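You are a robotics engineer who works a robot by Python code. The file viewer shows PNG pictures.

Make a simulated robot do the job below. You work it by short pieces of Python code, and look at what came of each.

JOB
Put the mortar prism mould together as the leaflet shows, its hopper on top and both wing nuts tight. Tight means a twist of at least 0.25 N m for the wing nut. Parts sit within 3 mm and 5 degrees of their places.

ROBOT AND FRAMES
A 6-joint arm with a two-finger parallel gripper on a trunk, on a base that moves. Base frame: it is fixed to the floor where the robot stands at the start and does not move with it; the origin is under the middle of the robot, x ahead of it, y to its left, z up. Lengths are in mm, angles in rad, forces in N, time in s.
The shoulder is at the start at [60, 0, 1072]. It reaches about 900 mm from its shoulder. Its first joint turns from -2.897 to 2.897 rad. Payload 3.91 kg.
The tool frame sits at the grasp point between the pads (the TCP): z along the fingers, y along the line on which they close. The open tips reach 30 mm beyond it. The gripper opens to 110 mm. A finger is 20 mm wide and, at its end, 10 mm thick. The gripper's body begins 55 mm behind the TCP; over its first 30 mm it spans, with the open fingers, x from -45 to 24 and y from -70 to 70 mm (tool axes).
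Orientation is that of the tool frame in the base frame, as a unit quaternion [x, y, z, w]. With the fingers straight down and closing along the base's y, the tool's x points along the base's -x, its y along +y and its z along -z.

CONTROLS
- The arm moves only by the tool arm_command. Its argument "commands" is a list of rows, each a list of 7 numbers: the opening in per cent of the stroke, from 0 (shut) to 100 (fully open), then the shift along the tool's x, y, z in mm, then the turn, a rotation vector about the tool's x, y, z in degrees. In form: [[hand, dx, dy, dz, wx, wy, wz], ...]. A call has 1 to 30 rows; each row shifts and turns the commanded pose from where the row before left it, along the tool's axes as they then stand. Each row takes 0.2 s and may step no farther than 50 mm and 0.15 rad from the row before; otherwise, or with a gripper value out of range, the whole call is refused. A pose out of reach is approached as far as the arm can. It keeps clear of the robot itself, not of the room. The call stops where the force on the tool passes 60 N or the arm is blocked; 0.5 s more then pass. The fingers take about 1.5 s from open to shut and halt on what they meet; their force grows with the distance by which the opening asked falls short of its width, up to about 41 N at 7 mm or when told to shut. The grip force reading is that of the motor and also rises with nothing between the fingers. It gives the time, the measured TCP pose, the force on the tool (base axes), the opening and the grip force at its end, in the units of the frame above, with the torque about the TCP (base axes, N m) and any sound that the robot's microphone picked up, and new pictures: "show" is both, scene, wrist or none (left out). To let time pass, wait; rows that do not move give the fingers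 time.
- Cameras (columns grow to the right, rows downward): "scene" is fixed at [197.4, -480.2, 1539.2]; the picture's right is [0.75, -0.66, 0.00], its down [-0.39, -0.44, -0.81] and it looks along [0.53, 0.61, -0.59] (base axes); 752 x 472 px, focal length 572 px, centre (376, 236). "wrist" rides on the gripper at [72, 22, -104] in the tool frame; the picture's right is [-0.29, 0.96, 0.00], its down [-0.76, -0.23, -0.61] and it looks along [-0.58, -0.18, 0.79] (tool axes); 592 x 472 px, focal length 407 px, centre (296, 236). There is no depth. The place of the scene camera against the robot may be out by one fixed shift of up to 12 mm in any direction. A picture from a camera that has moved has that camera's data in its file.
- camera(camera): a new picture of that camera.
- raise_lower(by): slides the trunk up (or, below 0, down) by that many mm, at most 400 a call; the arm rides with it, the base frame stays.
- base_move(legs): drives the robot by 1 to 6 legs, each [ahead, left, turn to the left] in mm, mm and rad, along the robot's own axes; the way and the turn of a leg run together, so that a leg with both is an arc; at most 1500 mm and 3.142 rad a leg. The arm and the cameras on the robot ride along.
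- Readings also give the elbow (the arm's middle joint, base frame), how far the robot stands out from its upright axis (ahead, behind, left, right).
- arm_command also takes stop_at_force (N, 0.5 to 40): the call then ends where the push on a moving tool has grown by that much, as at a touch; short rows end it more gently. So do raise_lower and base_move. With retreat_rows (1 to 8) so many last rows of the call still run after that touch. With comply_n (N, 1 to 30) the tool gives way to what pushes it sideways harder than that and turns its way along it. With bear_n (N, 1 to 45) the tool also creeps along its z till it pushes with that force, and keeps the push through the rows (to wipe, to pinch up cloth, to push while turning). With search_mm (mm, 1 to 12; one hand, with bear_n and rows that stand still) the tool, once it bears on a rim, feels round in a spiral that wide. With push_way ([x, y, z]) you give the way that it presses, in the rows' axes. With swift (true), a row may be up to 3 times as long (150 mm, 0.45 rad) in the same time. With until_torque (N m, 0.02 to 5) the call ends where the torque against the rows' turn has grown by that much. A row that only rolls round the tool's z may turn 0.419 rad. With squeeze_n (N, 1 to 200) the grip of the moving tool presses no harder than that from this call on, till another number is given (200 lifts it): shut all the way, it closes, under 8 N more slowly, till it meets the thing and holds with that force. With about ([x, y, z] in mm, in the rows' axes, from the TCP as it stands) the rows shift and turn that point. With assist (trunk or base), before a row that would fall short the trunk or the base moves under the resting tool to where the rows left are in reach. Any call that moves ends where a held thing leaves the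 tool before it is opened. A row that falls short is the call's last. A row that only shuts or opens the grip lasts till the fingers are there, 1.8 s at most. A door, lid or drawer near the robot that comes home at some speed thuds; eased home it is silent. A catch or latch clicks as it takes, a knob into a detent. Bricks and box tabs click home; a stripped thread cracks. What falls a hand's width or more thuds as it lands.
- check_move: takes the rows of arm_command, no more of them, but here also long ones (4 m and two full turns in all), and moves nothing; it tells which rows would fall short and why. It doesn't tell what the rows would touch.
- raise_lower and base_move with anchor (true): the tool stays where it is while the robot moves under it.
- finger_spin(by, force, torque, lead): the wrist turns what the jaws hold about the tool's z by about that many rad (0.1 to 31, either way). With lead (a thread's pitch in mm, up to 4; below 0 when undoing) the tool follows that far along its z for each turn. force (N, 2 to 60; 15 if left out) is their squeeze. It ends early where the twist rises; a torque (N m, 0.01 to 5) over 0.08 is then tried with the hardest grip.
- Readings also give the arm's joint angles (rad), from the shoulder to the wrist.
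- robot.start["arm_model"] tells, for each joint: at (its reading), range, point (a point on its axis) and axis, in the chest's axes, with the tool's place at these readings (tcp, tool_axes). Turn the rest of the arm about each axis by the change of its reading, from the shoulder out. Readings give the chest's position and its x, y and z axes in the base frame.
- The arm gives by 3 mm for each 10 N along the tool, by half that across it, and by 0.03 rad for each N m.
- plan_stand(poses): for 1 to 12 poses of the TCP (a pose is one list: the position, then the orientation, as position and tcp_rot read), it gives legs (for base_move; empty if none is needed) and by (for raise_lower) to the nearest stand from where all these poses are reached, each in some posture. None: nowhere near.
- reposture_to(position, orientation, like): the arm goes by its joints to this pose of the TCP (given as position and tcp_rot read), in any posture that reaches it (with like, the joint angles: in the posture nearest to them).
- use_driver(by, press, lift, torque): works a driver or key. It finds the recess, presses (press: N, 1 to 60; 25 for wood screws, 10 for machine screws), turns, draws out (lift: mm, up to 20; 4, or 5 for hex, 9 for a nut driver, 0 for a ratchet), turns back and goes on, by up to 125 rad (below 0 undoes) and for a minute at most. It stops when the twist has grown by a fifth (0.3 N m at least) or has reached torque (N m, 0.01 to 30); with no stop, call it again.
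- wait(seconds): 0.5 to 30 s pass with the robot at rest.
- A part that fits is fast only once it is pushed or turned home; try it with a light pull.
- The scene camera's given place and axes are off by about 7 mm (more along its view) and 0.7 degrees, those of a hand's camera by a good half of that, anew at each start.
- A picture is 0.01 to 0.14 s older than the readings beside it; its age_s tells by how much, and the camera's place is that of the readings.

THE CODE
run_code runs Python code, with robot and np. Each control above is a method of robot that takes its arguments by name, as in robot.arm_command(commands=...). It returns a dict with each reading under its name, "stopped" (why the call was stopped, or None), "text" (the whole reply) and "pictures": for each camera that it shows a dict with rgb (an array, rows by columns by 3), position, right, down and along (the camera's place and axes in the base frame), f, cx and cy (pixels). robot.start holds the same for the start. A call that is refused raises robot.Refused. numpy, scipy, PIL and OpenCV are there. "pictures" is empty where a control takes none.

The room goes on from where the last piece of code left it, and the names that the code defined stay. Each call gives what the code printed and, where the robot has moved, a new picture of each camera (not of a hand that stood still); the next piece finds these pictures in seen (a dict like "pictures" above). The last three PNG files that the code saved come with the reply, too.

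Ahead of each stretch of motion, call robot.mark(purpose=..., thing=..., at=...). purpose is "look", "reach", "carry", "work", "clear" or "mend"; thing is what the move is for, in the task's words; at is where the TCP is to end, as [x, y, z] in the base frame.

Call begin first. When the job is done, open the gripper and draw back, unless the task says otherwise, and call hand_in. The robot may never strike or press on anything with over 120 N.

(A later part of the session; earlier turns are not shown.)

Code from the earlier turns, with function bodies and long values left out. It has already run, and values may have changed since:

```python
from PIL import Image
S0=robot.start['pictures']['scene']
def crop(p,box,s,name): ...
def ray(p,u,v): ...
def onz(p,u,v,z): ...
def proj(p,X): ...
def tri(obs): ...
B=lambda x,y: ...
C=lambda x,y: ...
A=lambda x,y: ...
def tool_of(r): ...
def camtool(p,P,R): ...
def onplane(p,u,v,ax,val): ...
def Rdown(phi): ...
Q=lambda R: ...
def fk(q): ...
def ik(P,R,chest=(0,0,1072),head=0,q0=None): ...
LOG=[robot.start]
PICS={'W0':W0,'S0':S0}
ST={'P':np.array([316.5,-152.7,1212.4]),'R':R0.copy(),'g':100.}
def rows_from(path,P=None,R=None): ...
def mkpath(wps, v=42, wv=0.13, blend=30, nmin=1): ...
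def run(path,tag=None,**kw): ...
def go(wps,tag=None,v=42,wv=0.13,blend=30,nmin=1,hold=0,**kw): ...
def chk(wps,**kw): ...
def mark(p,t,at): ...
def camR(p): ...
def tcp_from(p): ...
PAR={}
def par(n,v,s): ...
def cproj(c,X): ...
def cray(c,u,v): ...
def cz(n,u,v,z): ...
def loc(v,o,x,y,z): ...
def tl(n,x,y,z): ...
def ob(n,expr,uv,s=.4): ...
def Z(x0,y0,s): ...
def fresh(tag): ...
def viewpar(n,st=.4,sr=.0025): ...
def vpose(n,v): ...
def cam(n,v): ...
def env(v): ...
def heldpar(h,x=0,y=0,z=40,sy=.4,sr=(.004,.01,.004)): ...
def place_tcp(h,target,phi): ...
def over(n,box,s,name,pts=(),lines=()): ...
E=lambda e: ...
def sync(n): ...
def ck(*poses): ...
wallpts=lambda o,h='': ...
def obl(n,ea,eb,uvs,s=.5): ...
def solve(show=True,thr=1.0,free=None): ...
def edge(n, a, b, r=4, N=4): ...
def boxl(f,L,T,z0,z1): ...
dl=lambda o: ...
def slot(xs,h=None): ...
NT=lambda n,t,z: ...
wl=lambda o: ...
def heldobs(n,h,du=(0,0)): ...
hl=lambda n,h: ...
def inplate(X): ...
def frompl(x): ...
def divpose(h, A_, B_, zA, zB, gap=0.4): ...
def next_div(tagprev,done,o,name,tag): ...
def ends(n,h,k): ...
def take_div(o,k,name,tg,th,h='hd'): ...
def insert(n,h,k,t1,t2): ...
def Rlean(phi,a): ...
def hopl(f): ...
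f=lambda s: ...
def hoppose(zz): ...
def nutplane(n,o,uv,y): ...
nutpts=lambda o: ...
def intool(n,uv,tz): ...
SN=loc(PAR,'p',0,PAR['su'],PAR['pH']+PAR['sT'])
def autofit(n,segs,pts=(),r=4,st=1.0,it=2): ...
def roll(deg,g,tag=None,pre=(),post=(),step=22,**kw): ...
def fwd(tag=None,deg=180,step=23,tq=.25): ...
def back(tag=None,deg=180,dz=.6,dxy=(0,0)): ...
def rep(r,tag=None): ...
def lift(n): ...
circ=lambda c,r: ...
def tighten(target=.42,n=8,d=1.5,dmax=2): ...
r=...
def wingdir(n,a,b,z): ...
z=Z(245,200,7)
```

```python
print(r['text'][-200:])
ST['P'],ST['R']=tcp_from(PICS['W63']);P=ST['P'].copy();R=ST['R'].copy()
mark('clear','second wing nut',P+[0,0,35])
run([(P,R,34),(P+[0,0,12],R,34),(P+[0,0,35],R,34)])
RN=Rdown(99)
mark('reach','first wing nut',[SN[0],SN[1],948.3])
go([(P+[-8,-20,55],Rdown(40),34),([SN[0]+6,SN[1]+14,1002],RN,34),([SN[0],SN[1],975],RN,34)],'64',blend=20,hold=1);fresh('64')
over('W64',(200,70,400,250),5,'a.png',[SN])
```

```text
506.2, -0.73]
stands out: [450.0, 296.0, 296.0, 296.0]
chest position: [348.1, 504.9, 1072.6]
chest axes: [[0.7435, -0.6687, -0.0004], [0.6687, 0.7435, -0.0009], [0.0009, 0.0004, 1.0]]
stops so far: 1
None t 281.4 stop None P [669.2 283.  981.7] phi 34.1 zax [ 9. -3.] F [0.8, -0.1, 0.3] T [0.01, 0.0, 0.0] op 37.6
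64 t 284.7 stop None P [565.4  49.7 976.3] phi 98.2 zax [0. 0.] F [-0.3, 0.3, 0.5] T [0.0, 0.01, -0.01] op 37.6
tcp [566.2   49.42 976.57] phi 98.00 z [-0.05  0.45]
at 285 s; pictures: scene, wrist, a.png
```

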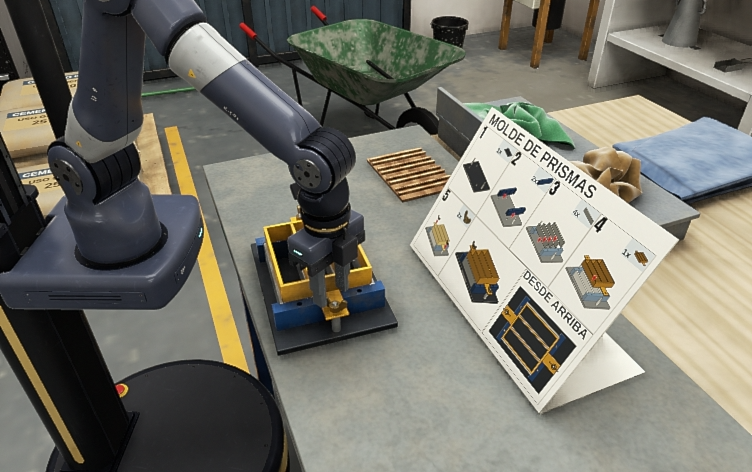

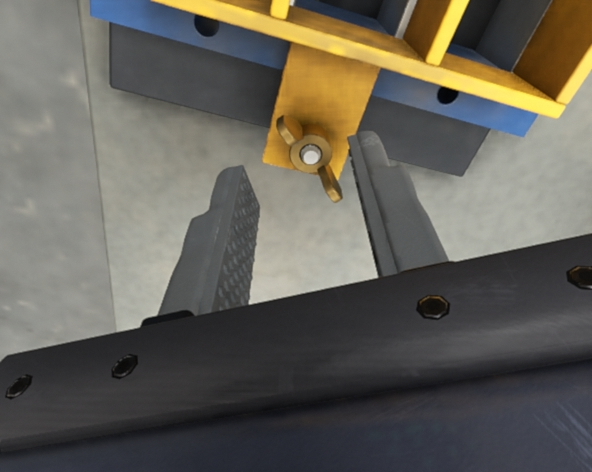

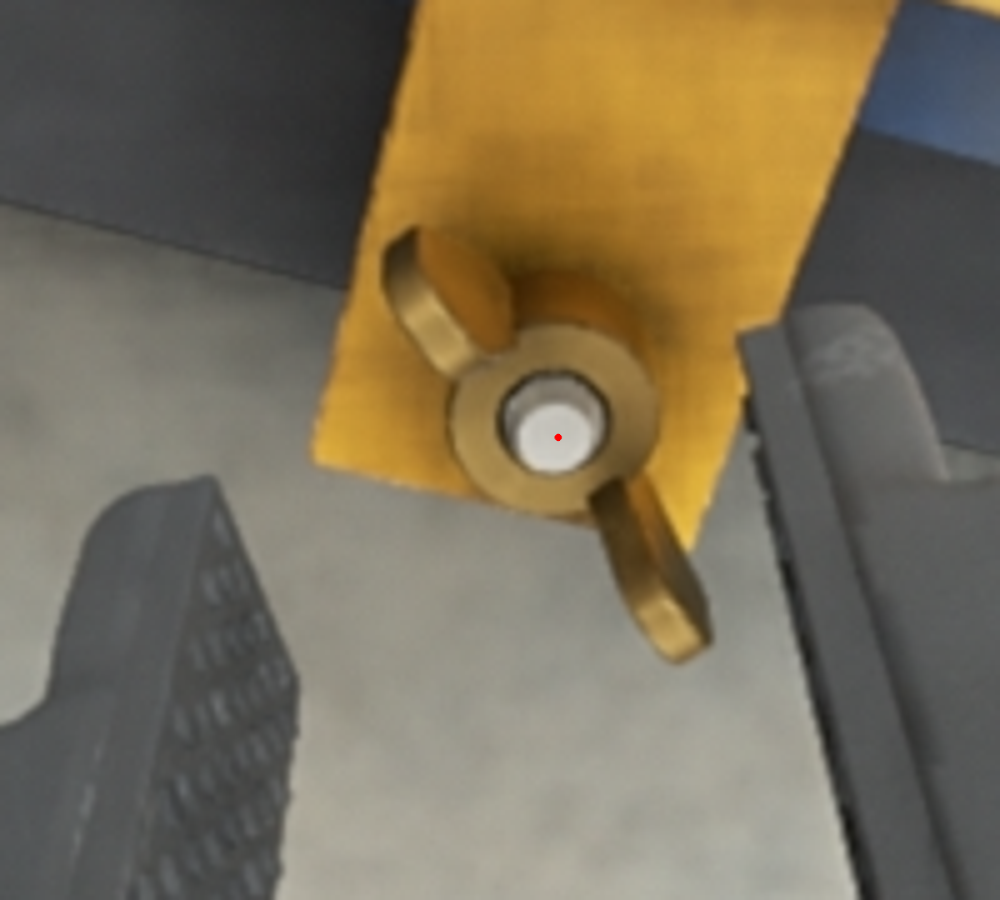

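```python
z=Z(200,70,5);N=cz('W64',*z(554,438),SN[2]);print(N,wingdir('W64',z(420,320),z(675,635),936))
sync('W64');RN=Rdown(98)
path=[(np.array([N[0],N[1],h]),RN,27) for h in(969,958,951,948.3)]
r=run(path,'65',stop_at_force=6);fresh('65')
crop(PICS['W65'],(200,90,400,270),5,'a.png')
```

```text
[570.03  46.8  928.97] 118.70052456554438
sync [566.2   49.42 976.57]
65 t 286.4 stop None P [570.7  45.1 948.2] phi 98.2 zax [0. 0.] F [0.1, 0.0, -0.2] T [0.01, -0.03, 0.0] op 29.2
tcp [570.74  46.62 949.5 ] phi 98.08 z [1.19 2.53]
at 286 s; pictures: scene, wrist, a.png
```

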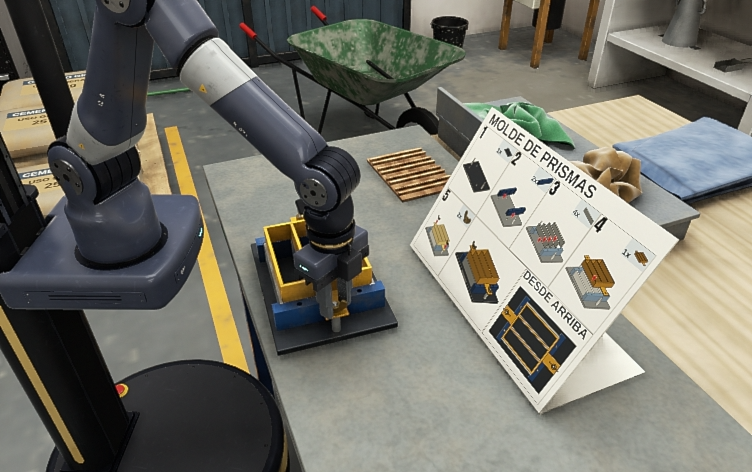

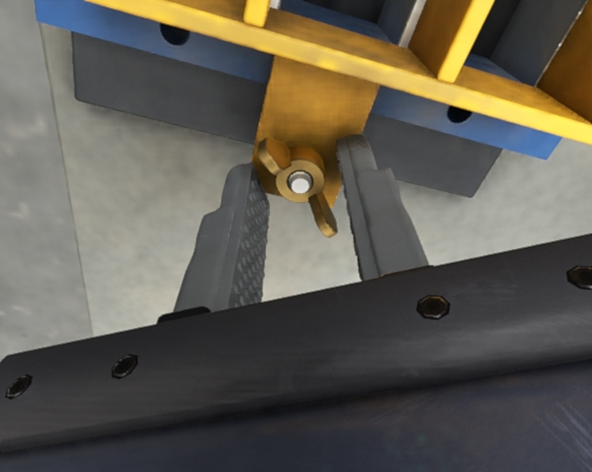

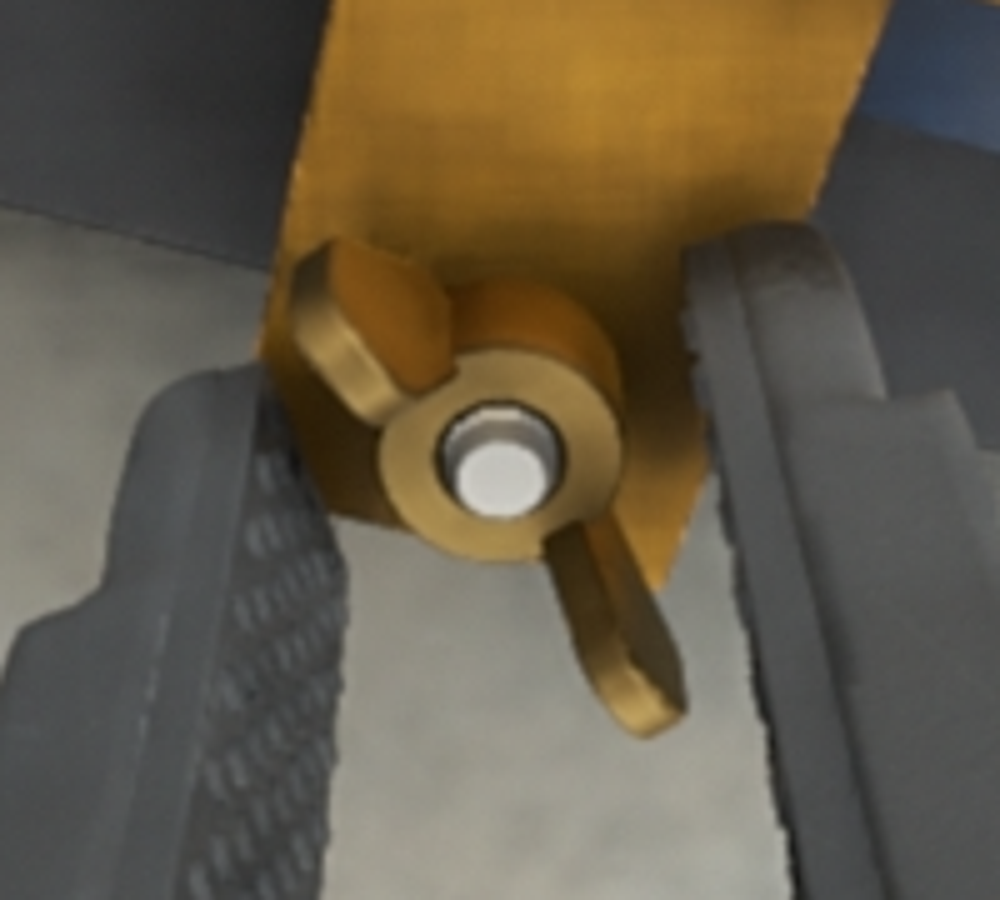

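```python
q=intool('W65',(300,185.8),19.8);print(q)
mark('work','first wing nut',[SN[0],SN[1],948])
r=roll(50,0,'66',pre=[[27,q[0],q[1],.3,0,0,0],[0]*7]+[[0,0,0,0,0,0,7.5]]*8,step=2.5,until_torque=.42)
fresh('66');crop(PICS['W66'],(200,90,400,270),4,'a.png');print(lift('S66'))
```

```text
[ 1.08 -0.23 19.8 ]
66 t 291.9 stop stopped in row 17: the torque grew by the amount asked; the commanded pose is now the measured one P [570.5  46.6 947.6] phi 24.1 zax [-2. -0.] F [1.5, -0.8, 0.5] T [0.17, -0.03, 0.07] op 15.7
   J6 1.555
tcp [571.49  46.71 947.87] phi 23.89 z [-0.69 -2.43]
0.08146325694799803
at 292 s; pictures: scene, wrist, a.png
```

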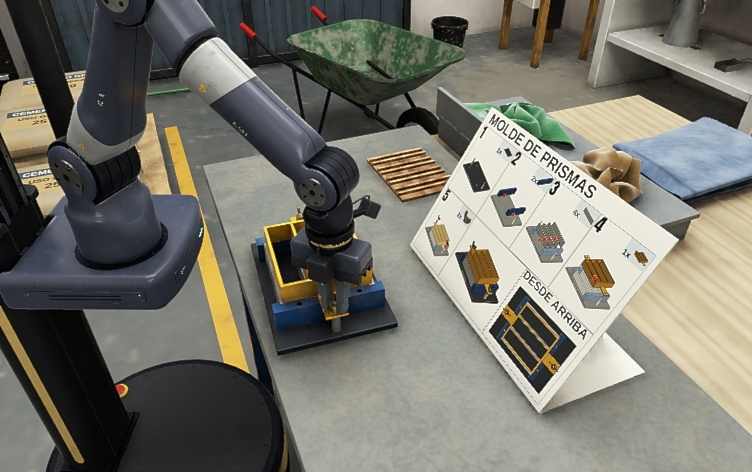

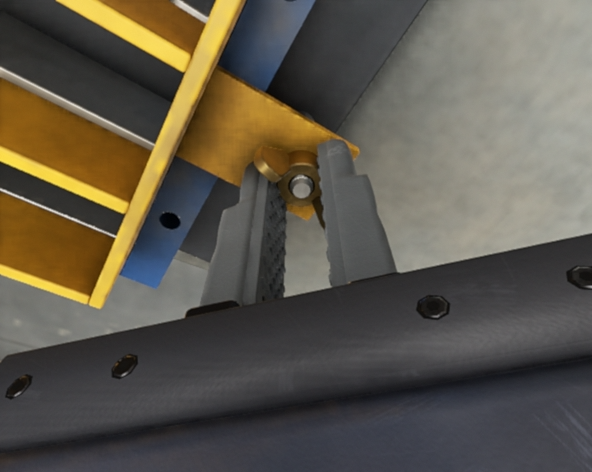

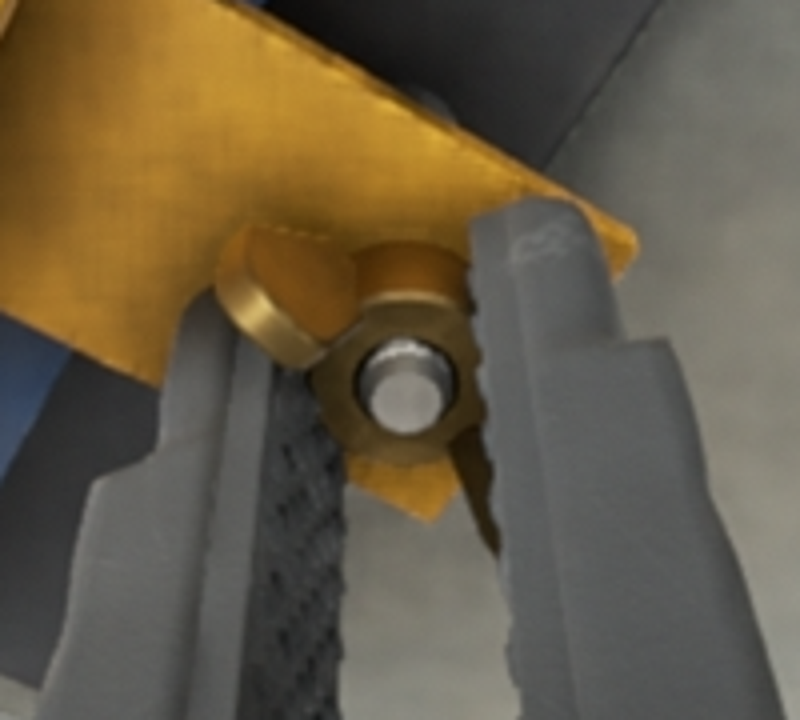

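```python
for i in range(6):
    r=roll(2.7,0,post=[[0]*7]*2,step=1)
    if r['wrist_torque'][2]>=.5 or r['stopped']: break
fresh('67');crop(PICS['W67'],(200,90,400,270),4,'a.png');print(lift('S67'))
```

```text
None t 293.0 stop None P [570.5  46.5 947.6] phi 21.8 zax [-2. -2.] F [1.3, -0.6, 0.9] T [-0.06, -0.01, 0.45] op 15.8
    {'mean force': [0.99, -0.23, 0.02]}
   J6 1.593
None t 294.1 stop None P [570.4  46.5 947.6] phi 19.2 zax [ 0. -2.] F [0.2, -1.0, 1.3] T [0.04, 0.06, 0.37] op 16.1
    {'mean force': [0.96, -0.68, 1.39]}
   J6 1.639
None t 295.2 stop None P [570.4  46.5 947.6] phi 16.8 zax [0. 0.] F [0.0, -0.3, 3.0] T [0.08, 0.02, 0.5] op 16.1
    {'mean force': [0.58, -1.07, 1.53]}
   J6 1.684
tcp [571.82  46.84 947.25] phi 16.49 z [-0.72 -1.81]
0.10264131983524516
at 295 s; pictures: scene, wrist, a.png
```

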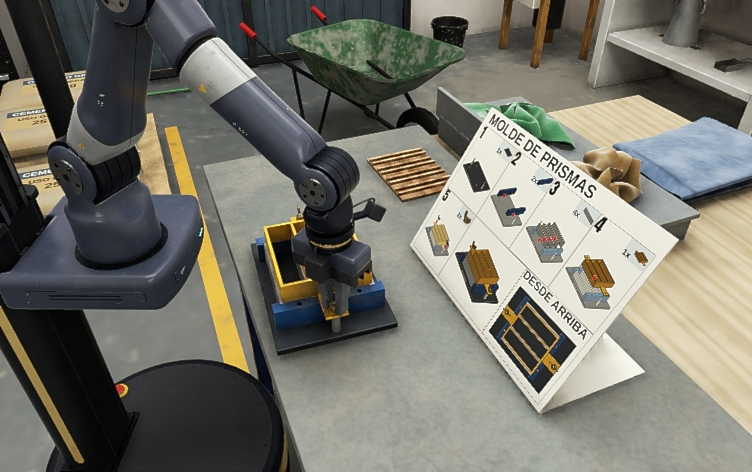

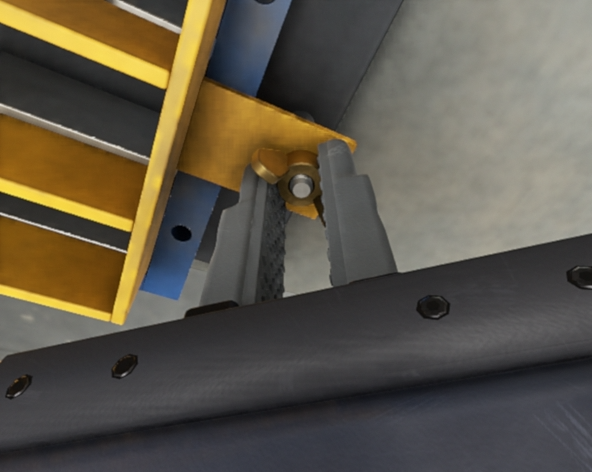

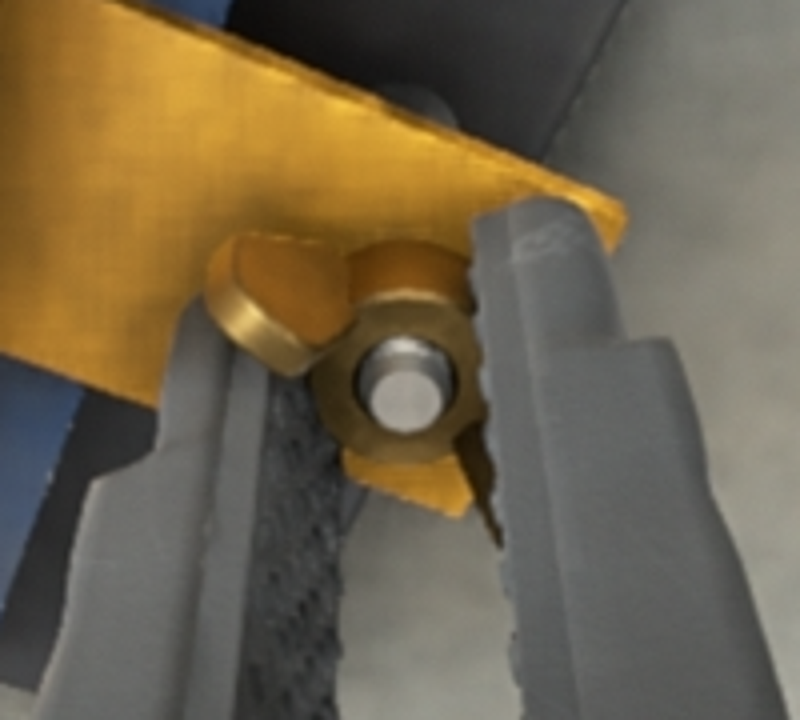

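```python
ST['P'],ST['R']=tool_of(r);P=ST['P'].copy();R=ST['R'].copy()
mark('clear','first wing nut',P+[-20,0,170])
r=run([(P,R,34),(P+[0,0,12],R,34),(P+[0,0,40],R,34),(P+[-3,0,80],R,100),(P+[-10,0,122],R,100),(P+[-17,0,155],R,100),(P+[-20,0,170],R,100)],'68');fresh('68')
print(lift('S68'))
crop(PICS['S68'],(245,200,405,360),6,'a.png')
print([ (l['time'],k,v) for l in LOG for k,v in l.items() if 'sound' in k or 'hear' in k])
d=np.abs(np.asarray(PICS['S68']['rgb']).astype(float)-S0['rgb']);Image.fromarray(np.clip(d*3,0,255).astype(np.uint8)).save('b.png')
```

```text
68 t 297.6 stop None P [ 550.6   49.1 1119.9] phi 16.1 zax [ 1. -6.] F [0.2, -0.5, 0.2] T [0.0, 0.01, 0.03] op 109.9
tcp [ 551.16   47.98 1119.68] phi 15.95 z [ 1.51 -6.25]
0.014512626657278944
[]
at 298 s; pictures: scene, wrist, a.png, b.png
```

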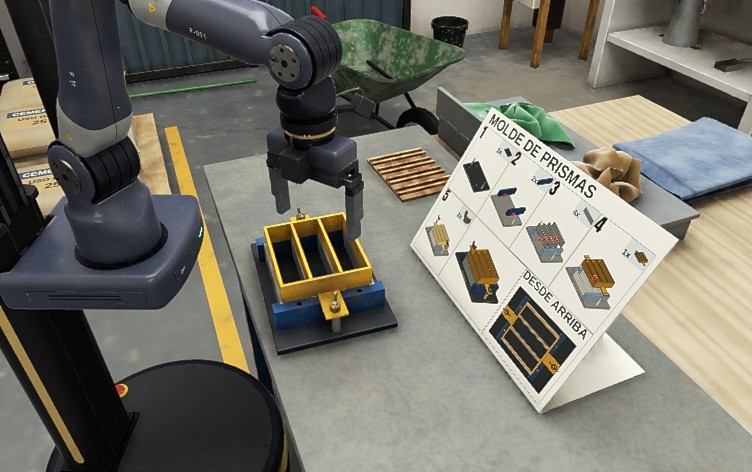

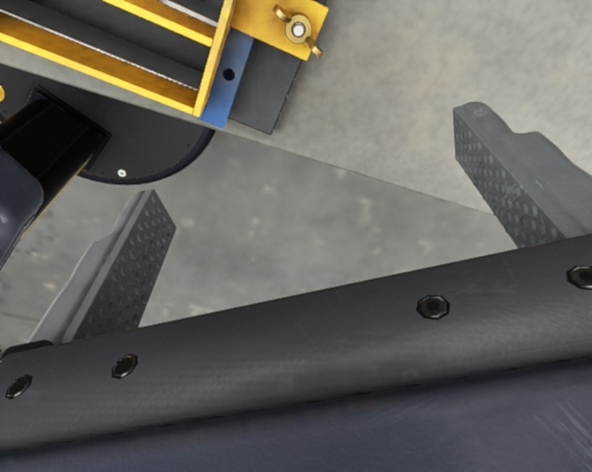

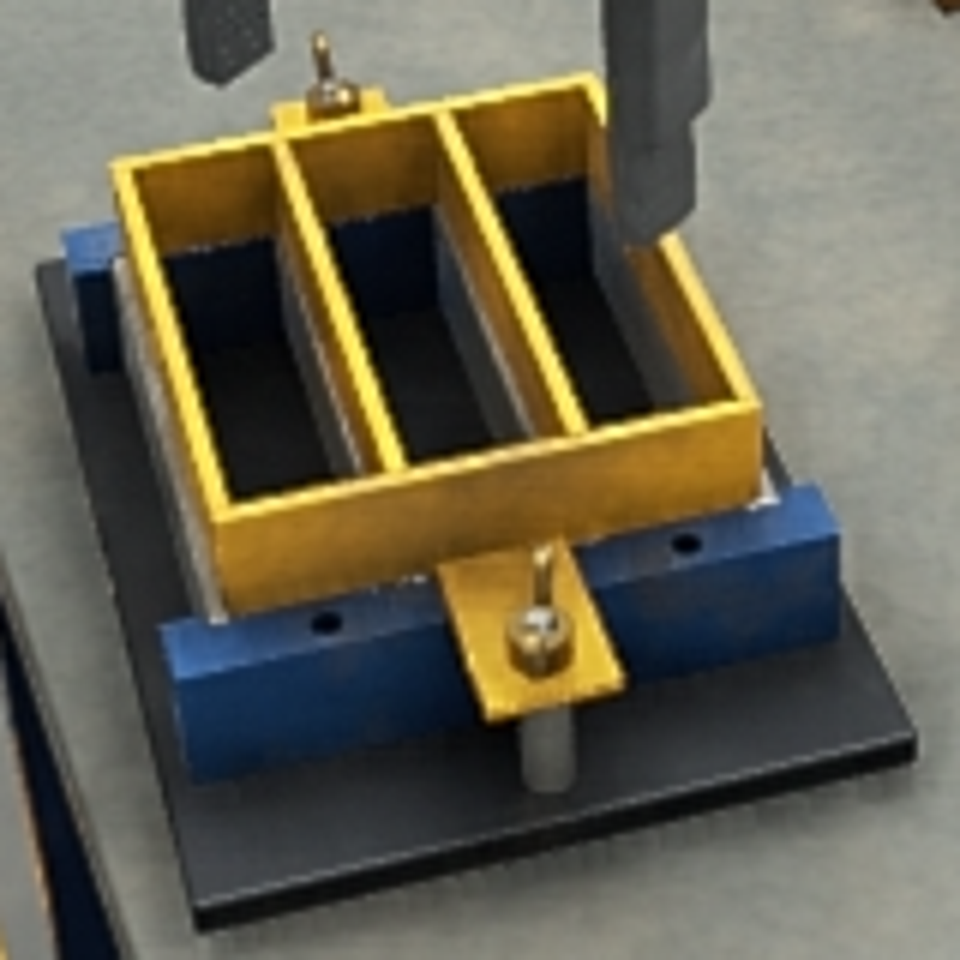

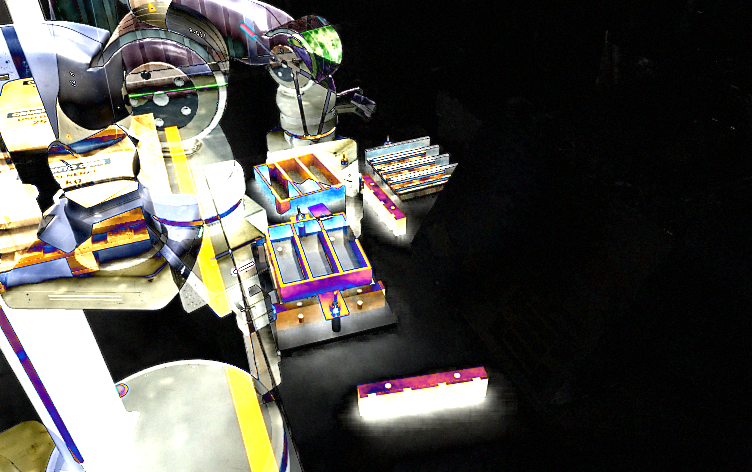

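Request:
hand_in()

```text
Handed in.
```

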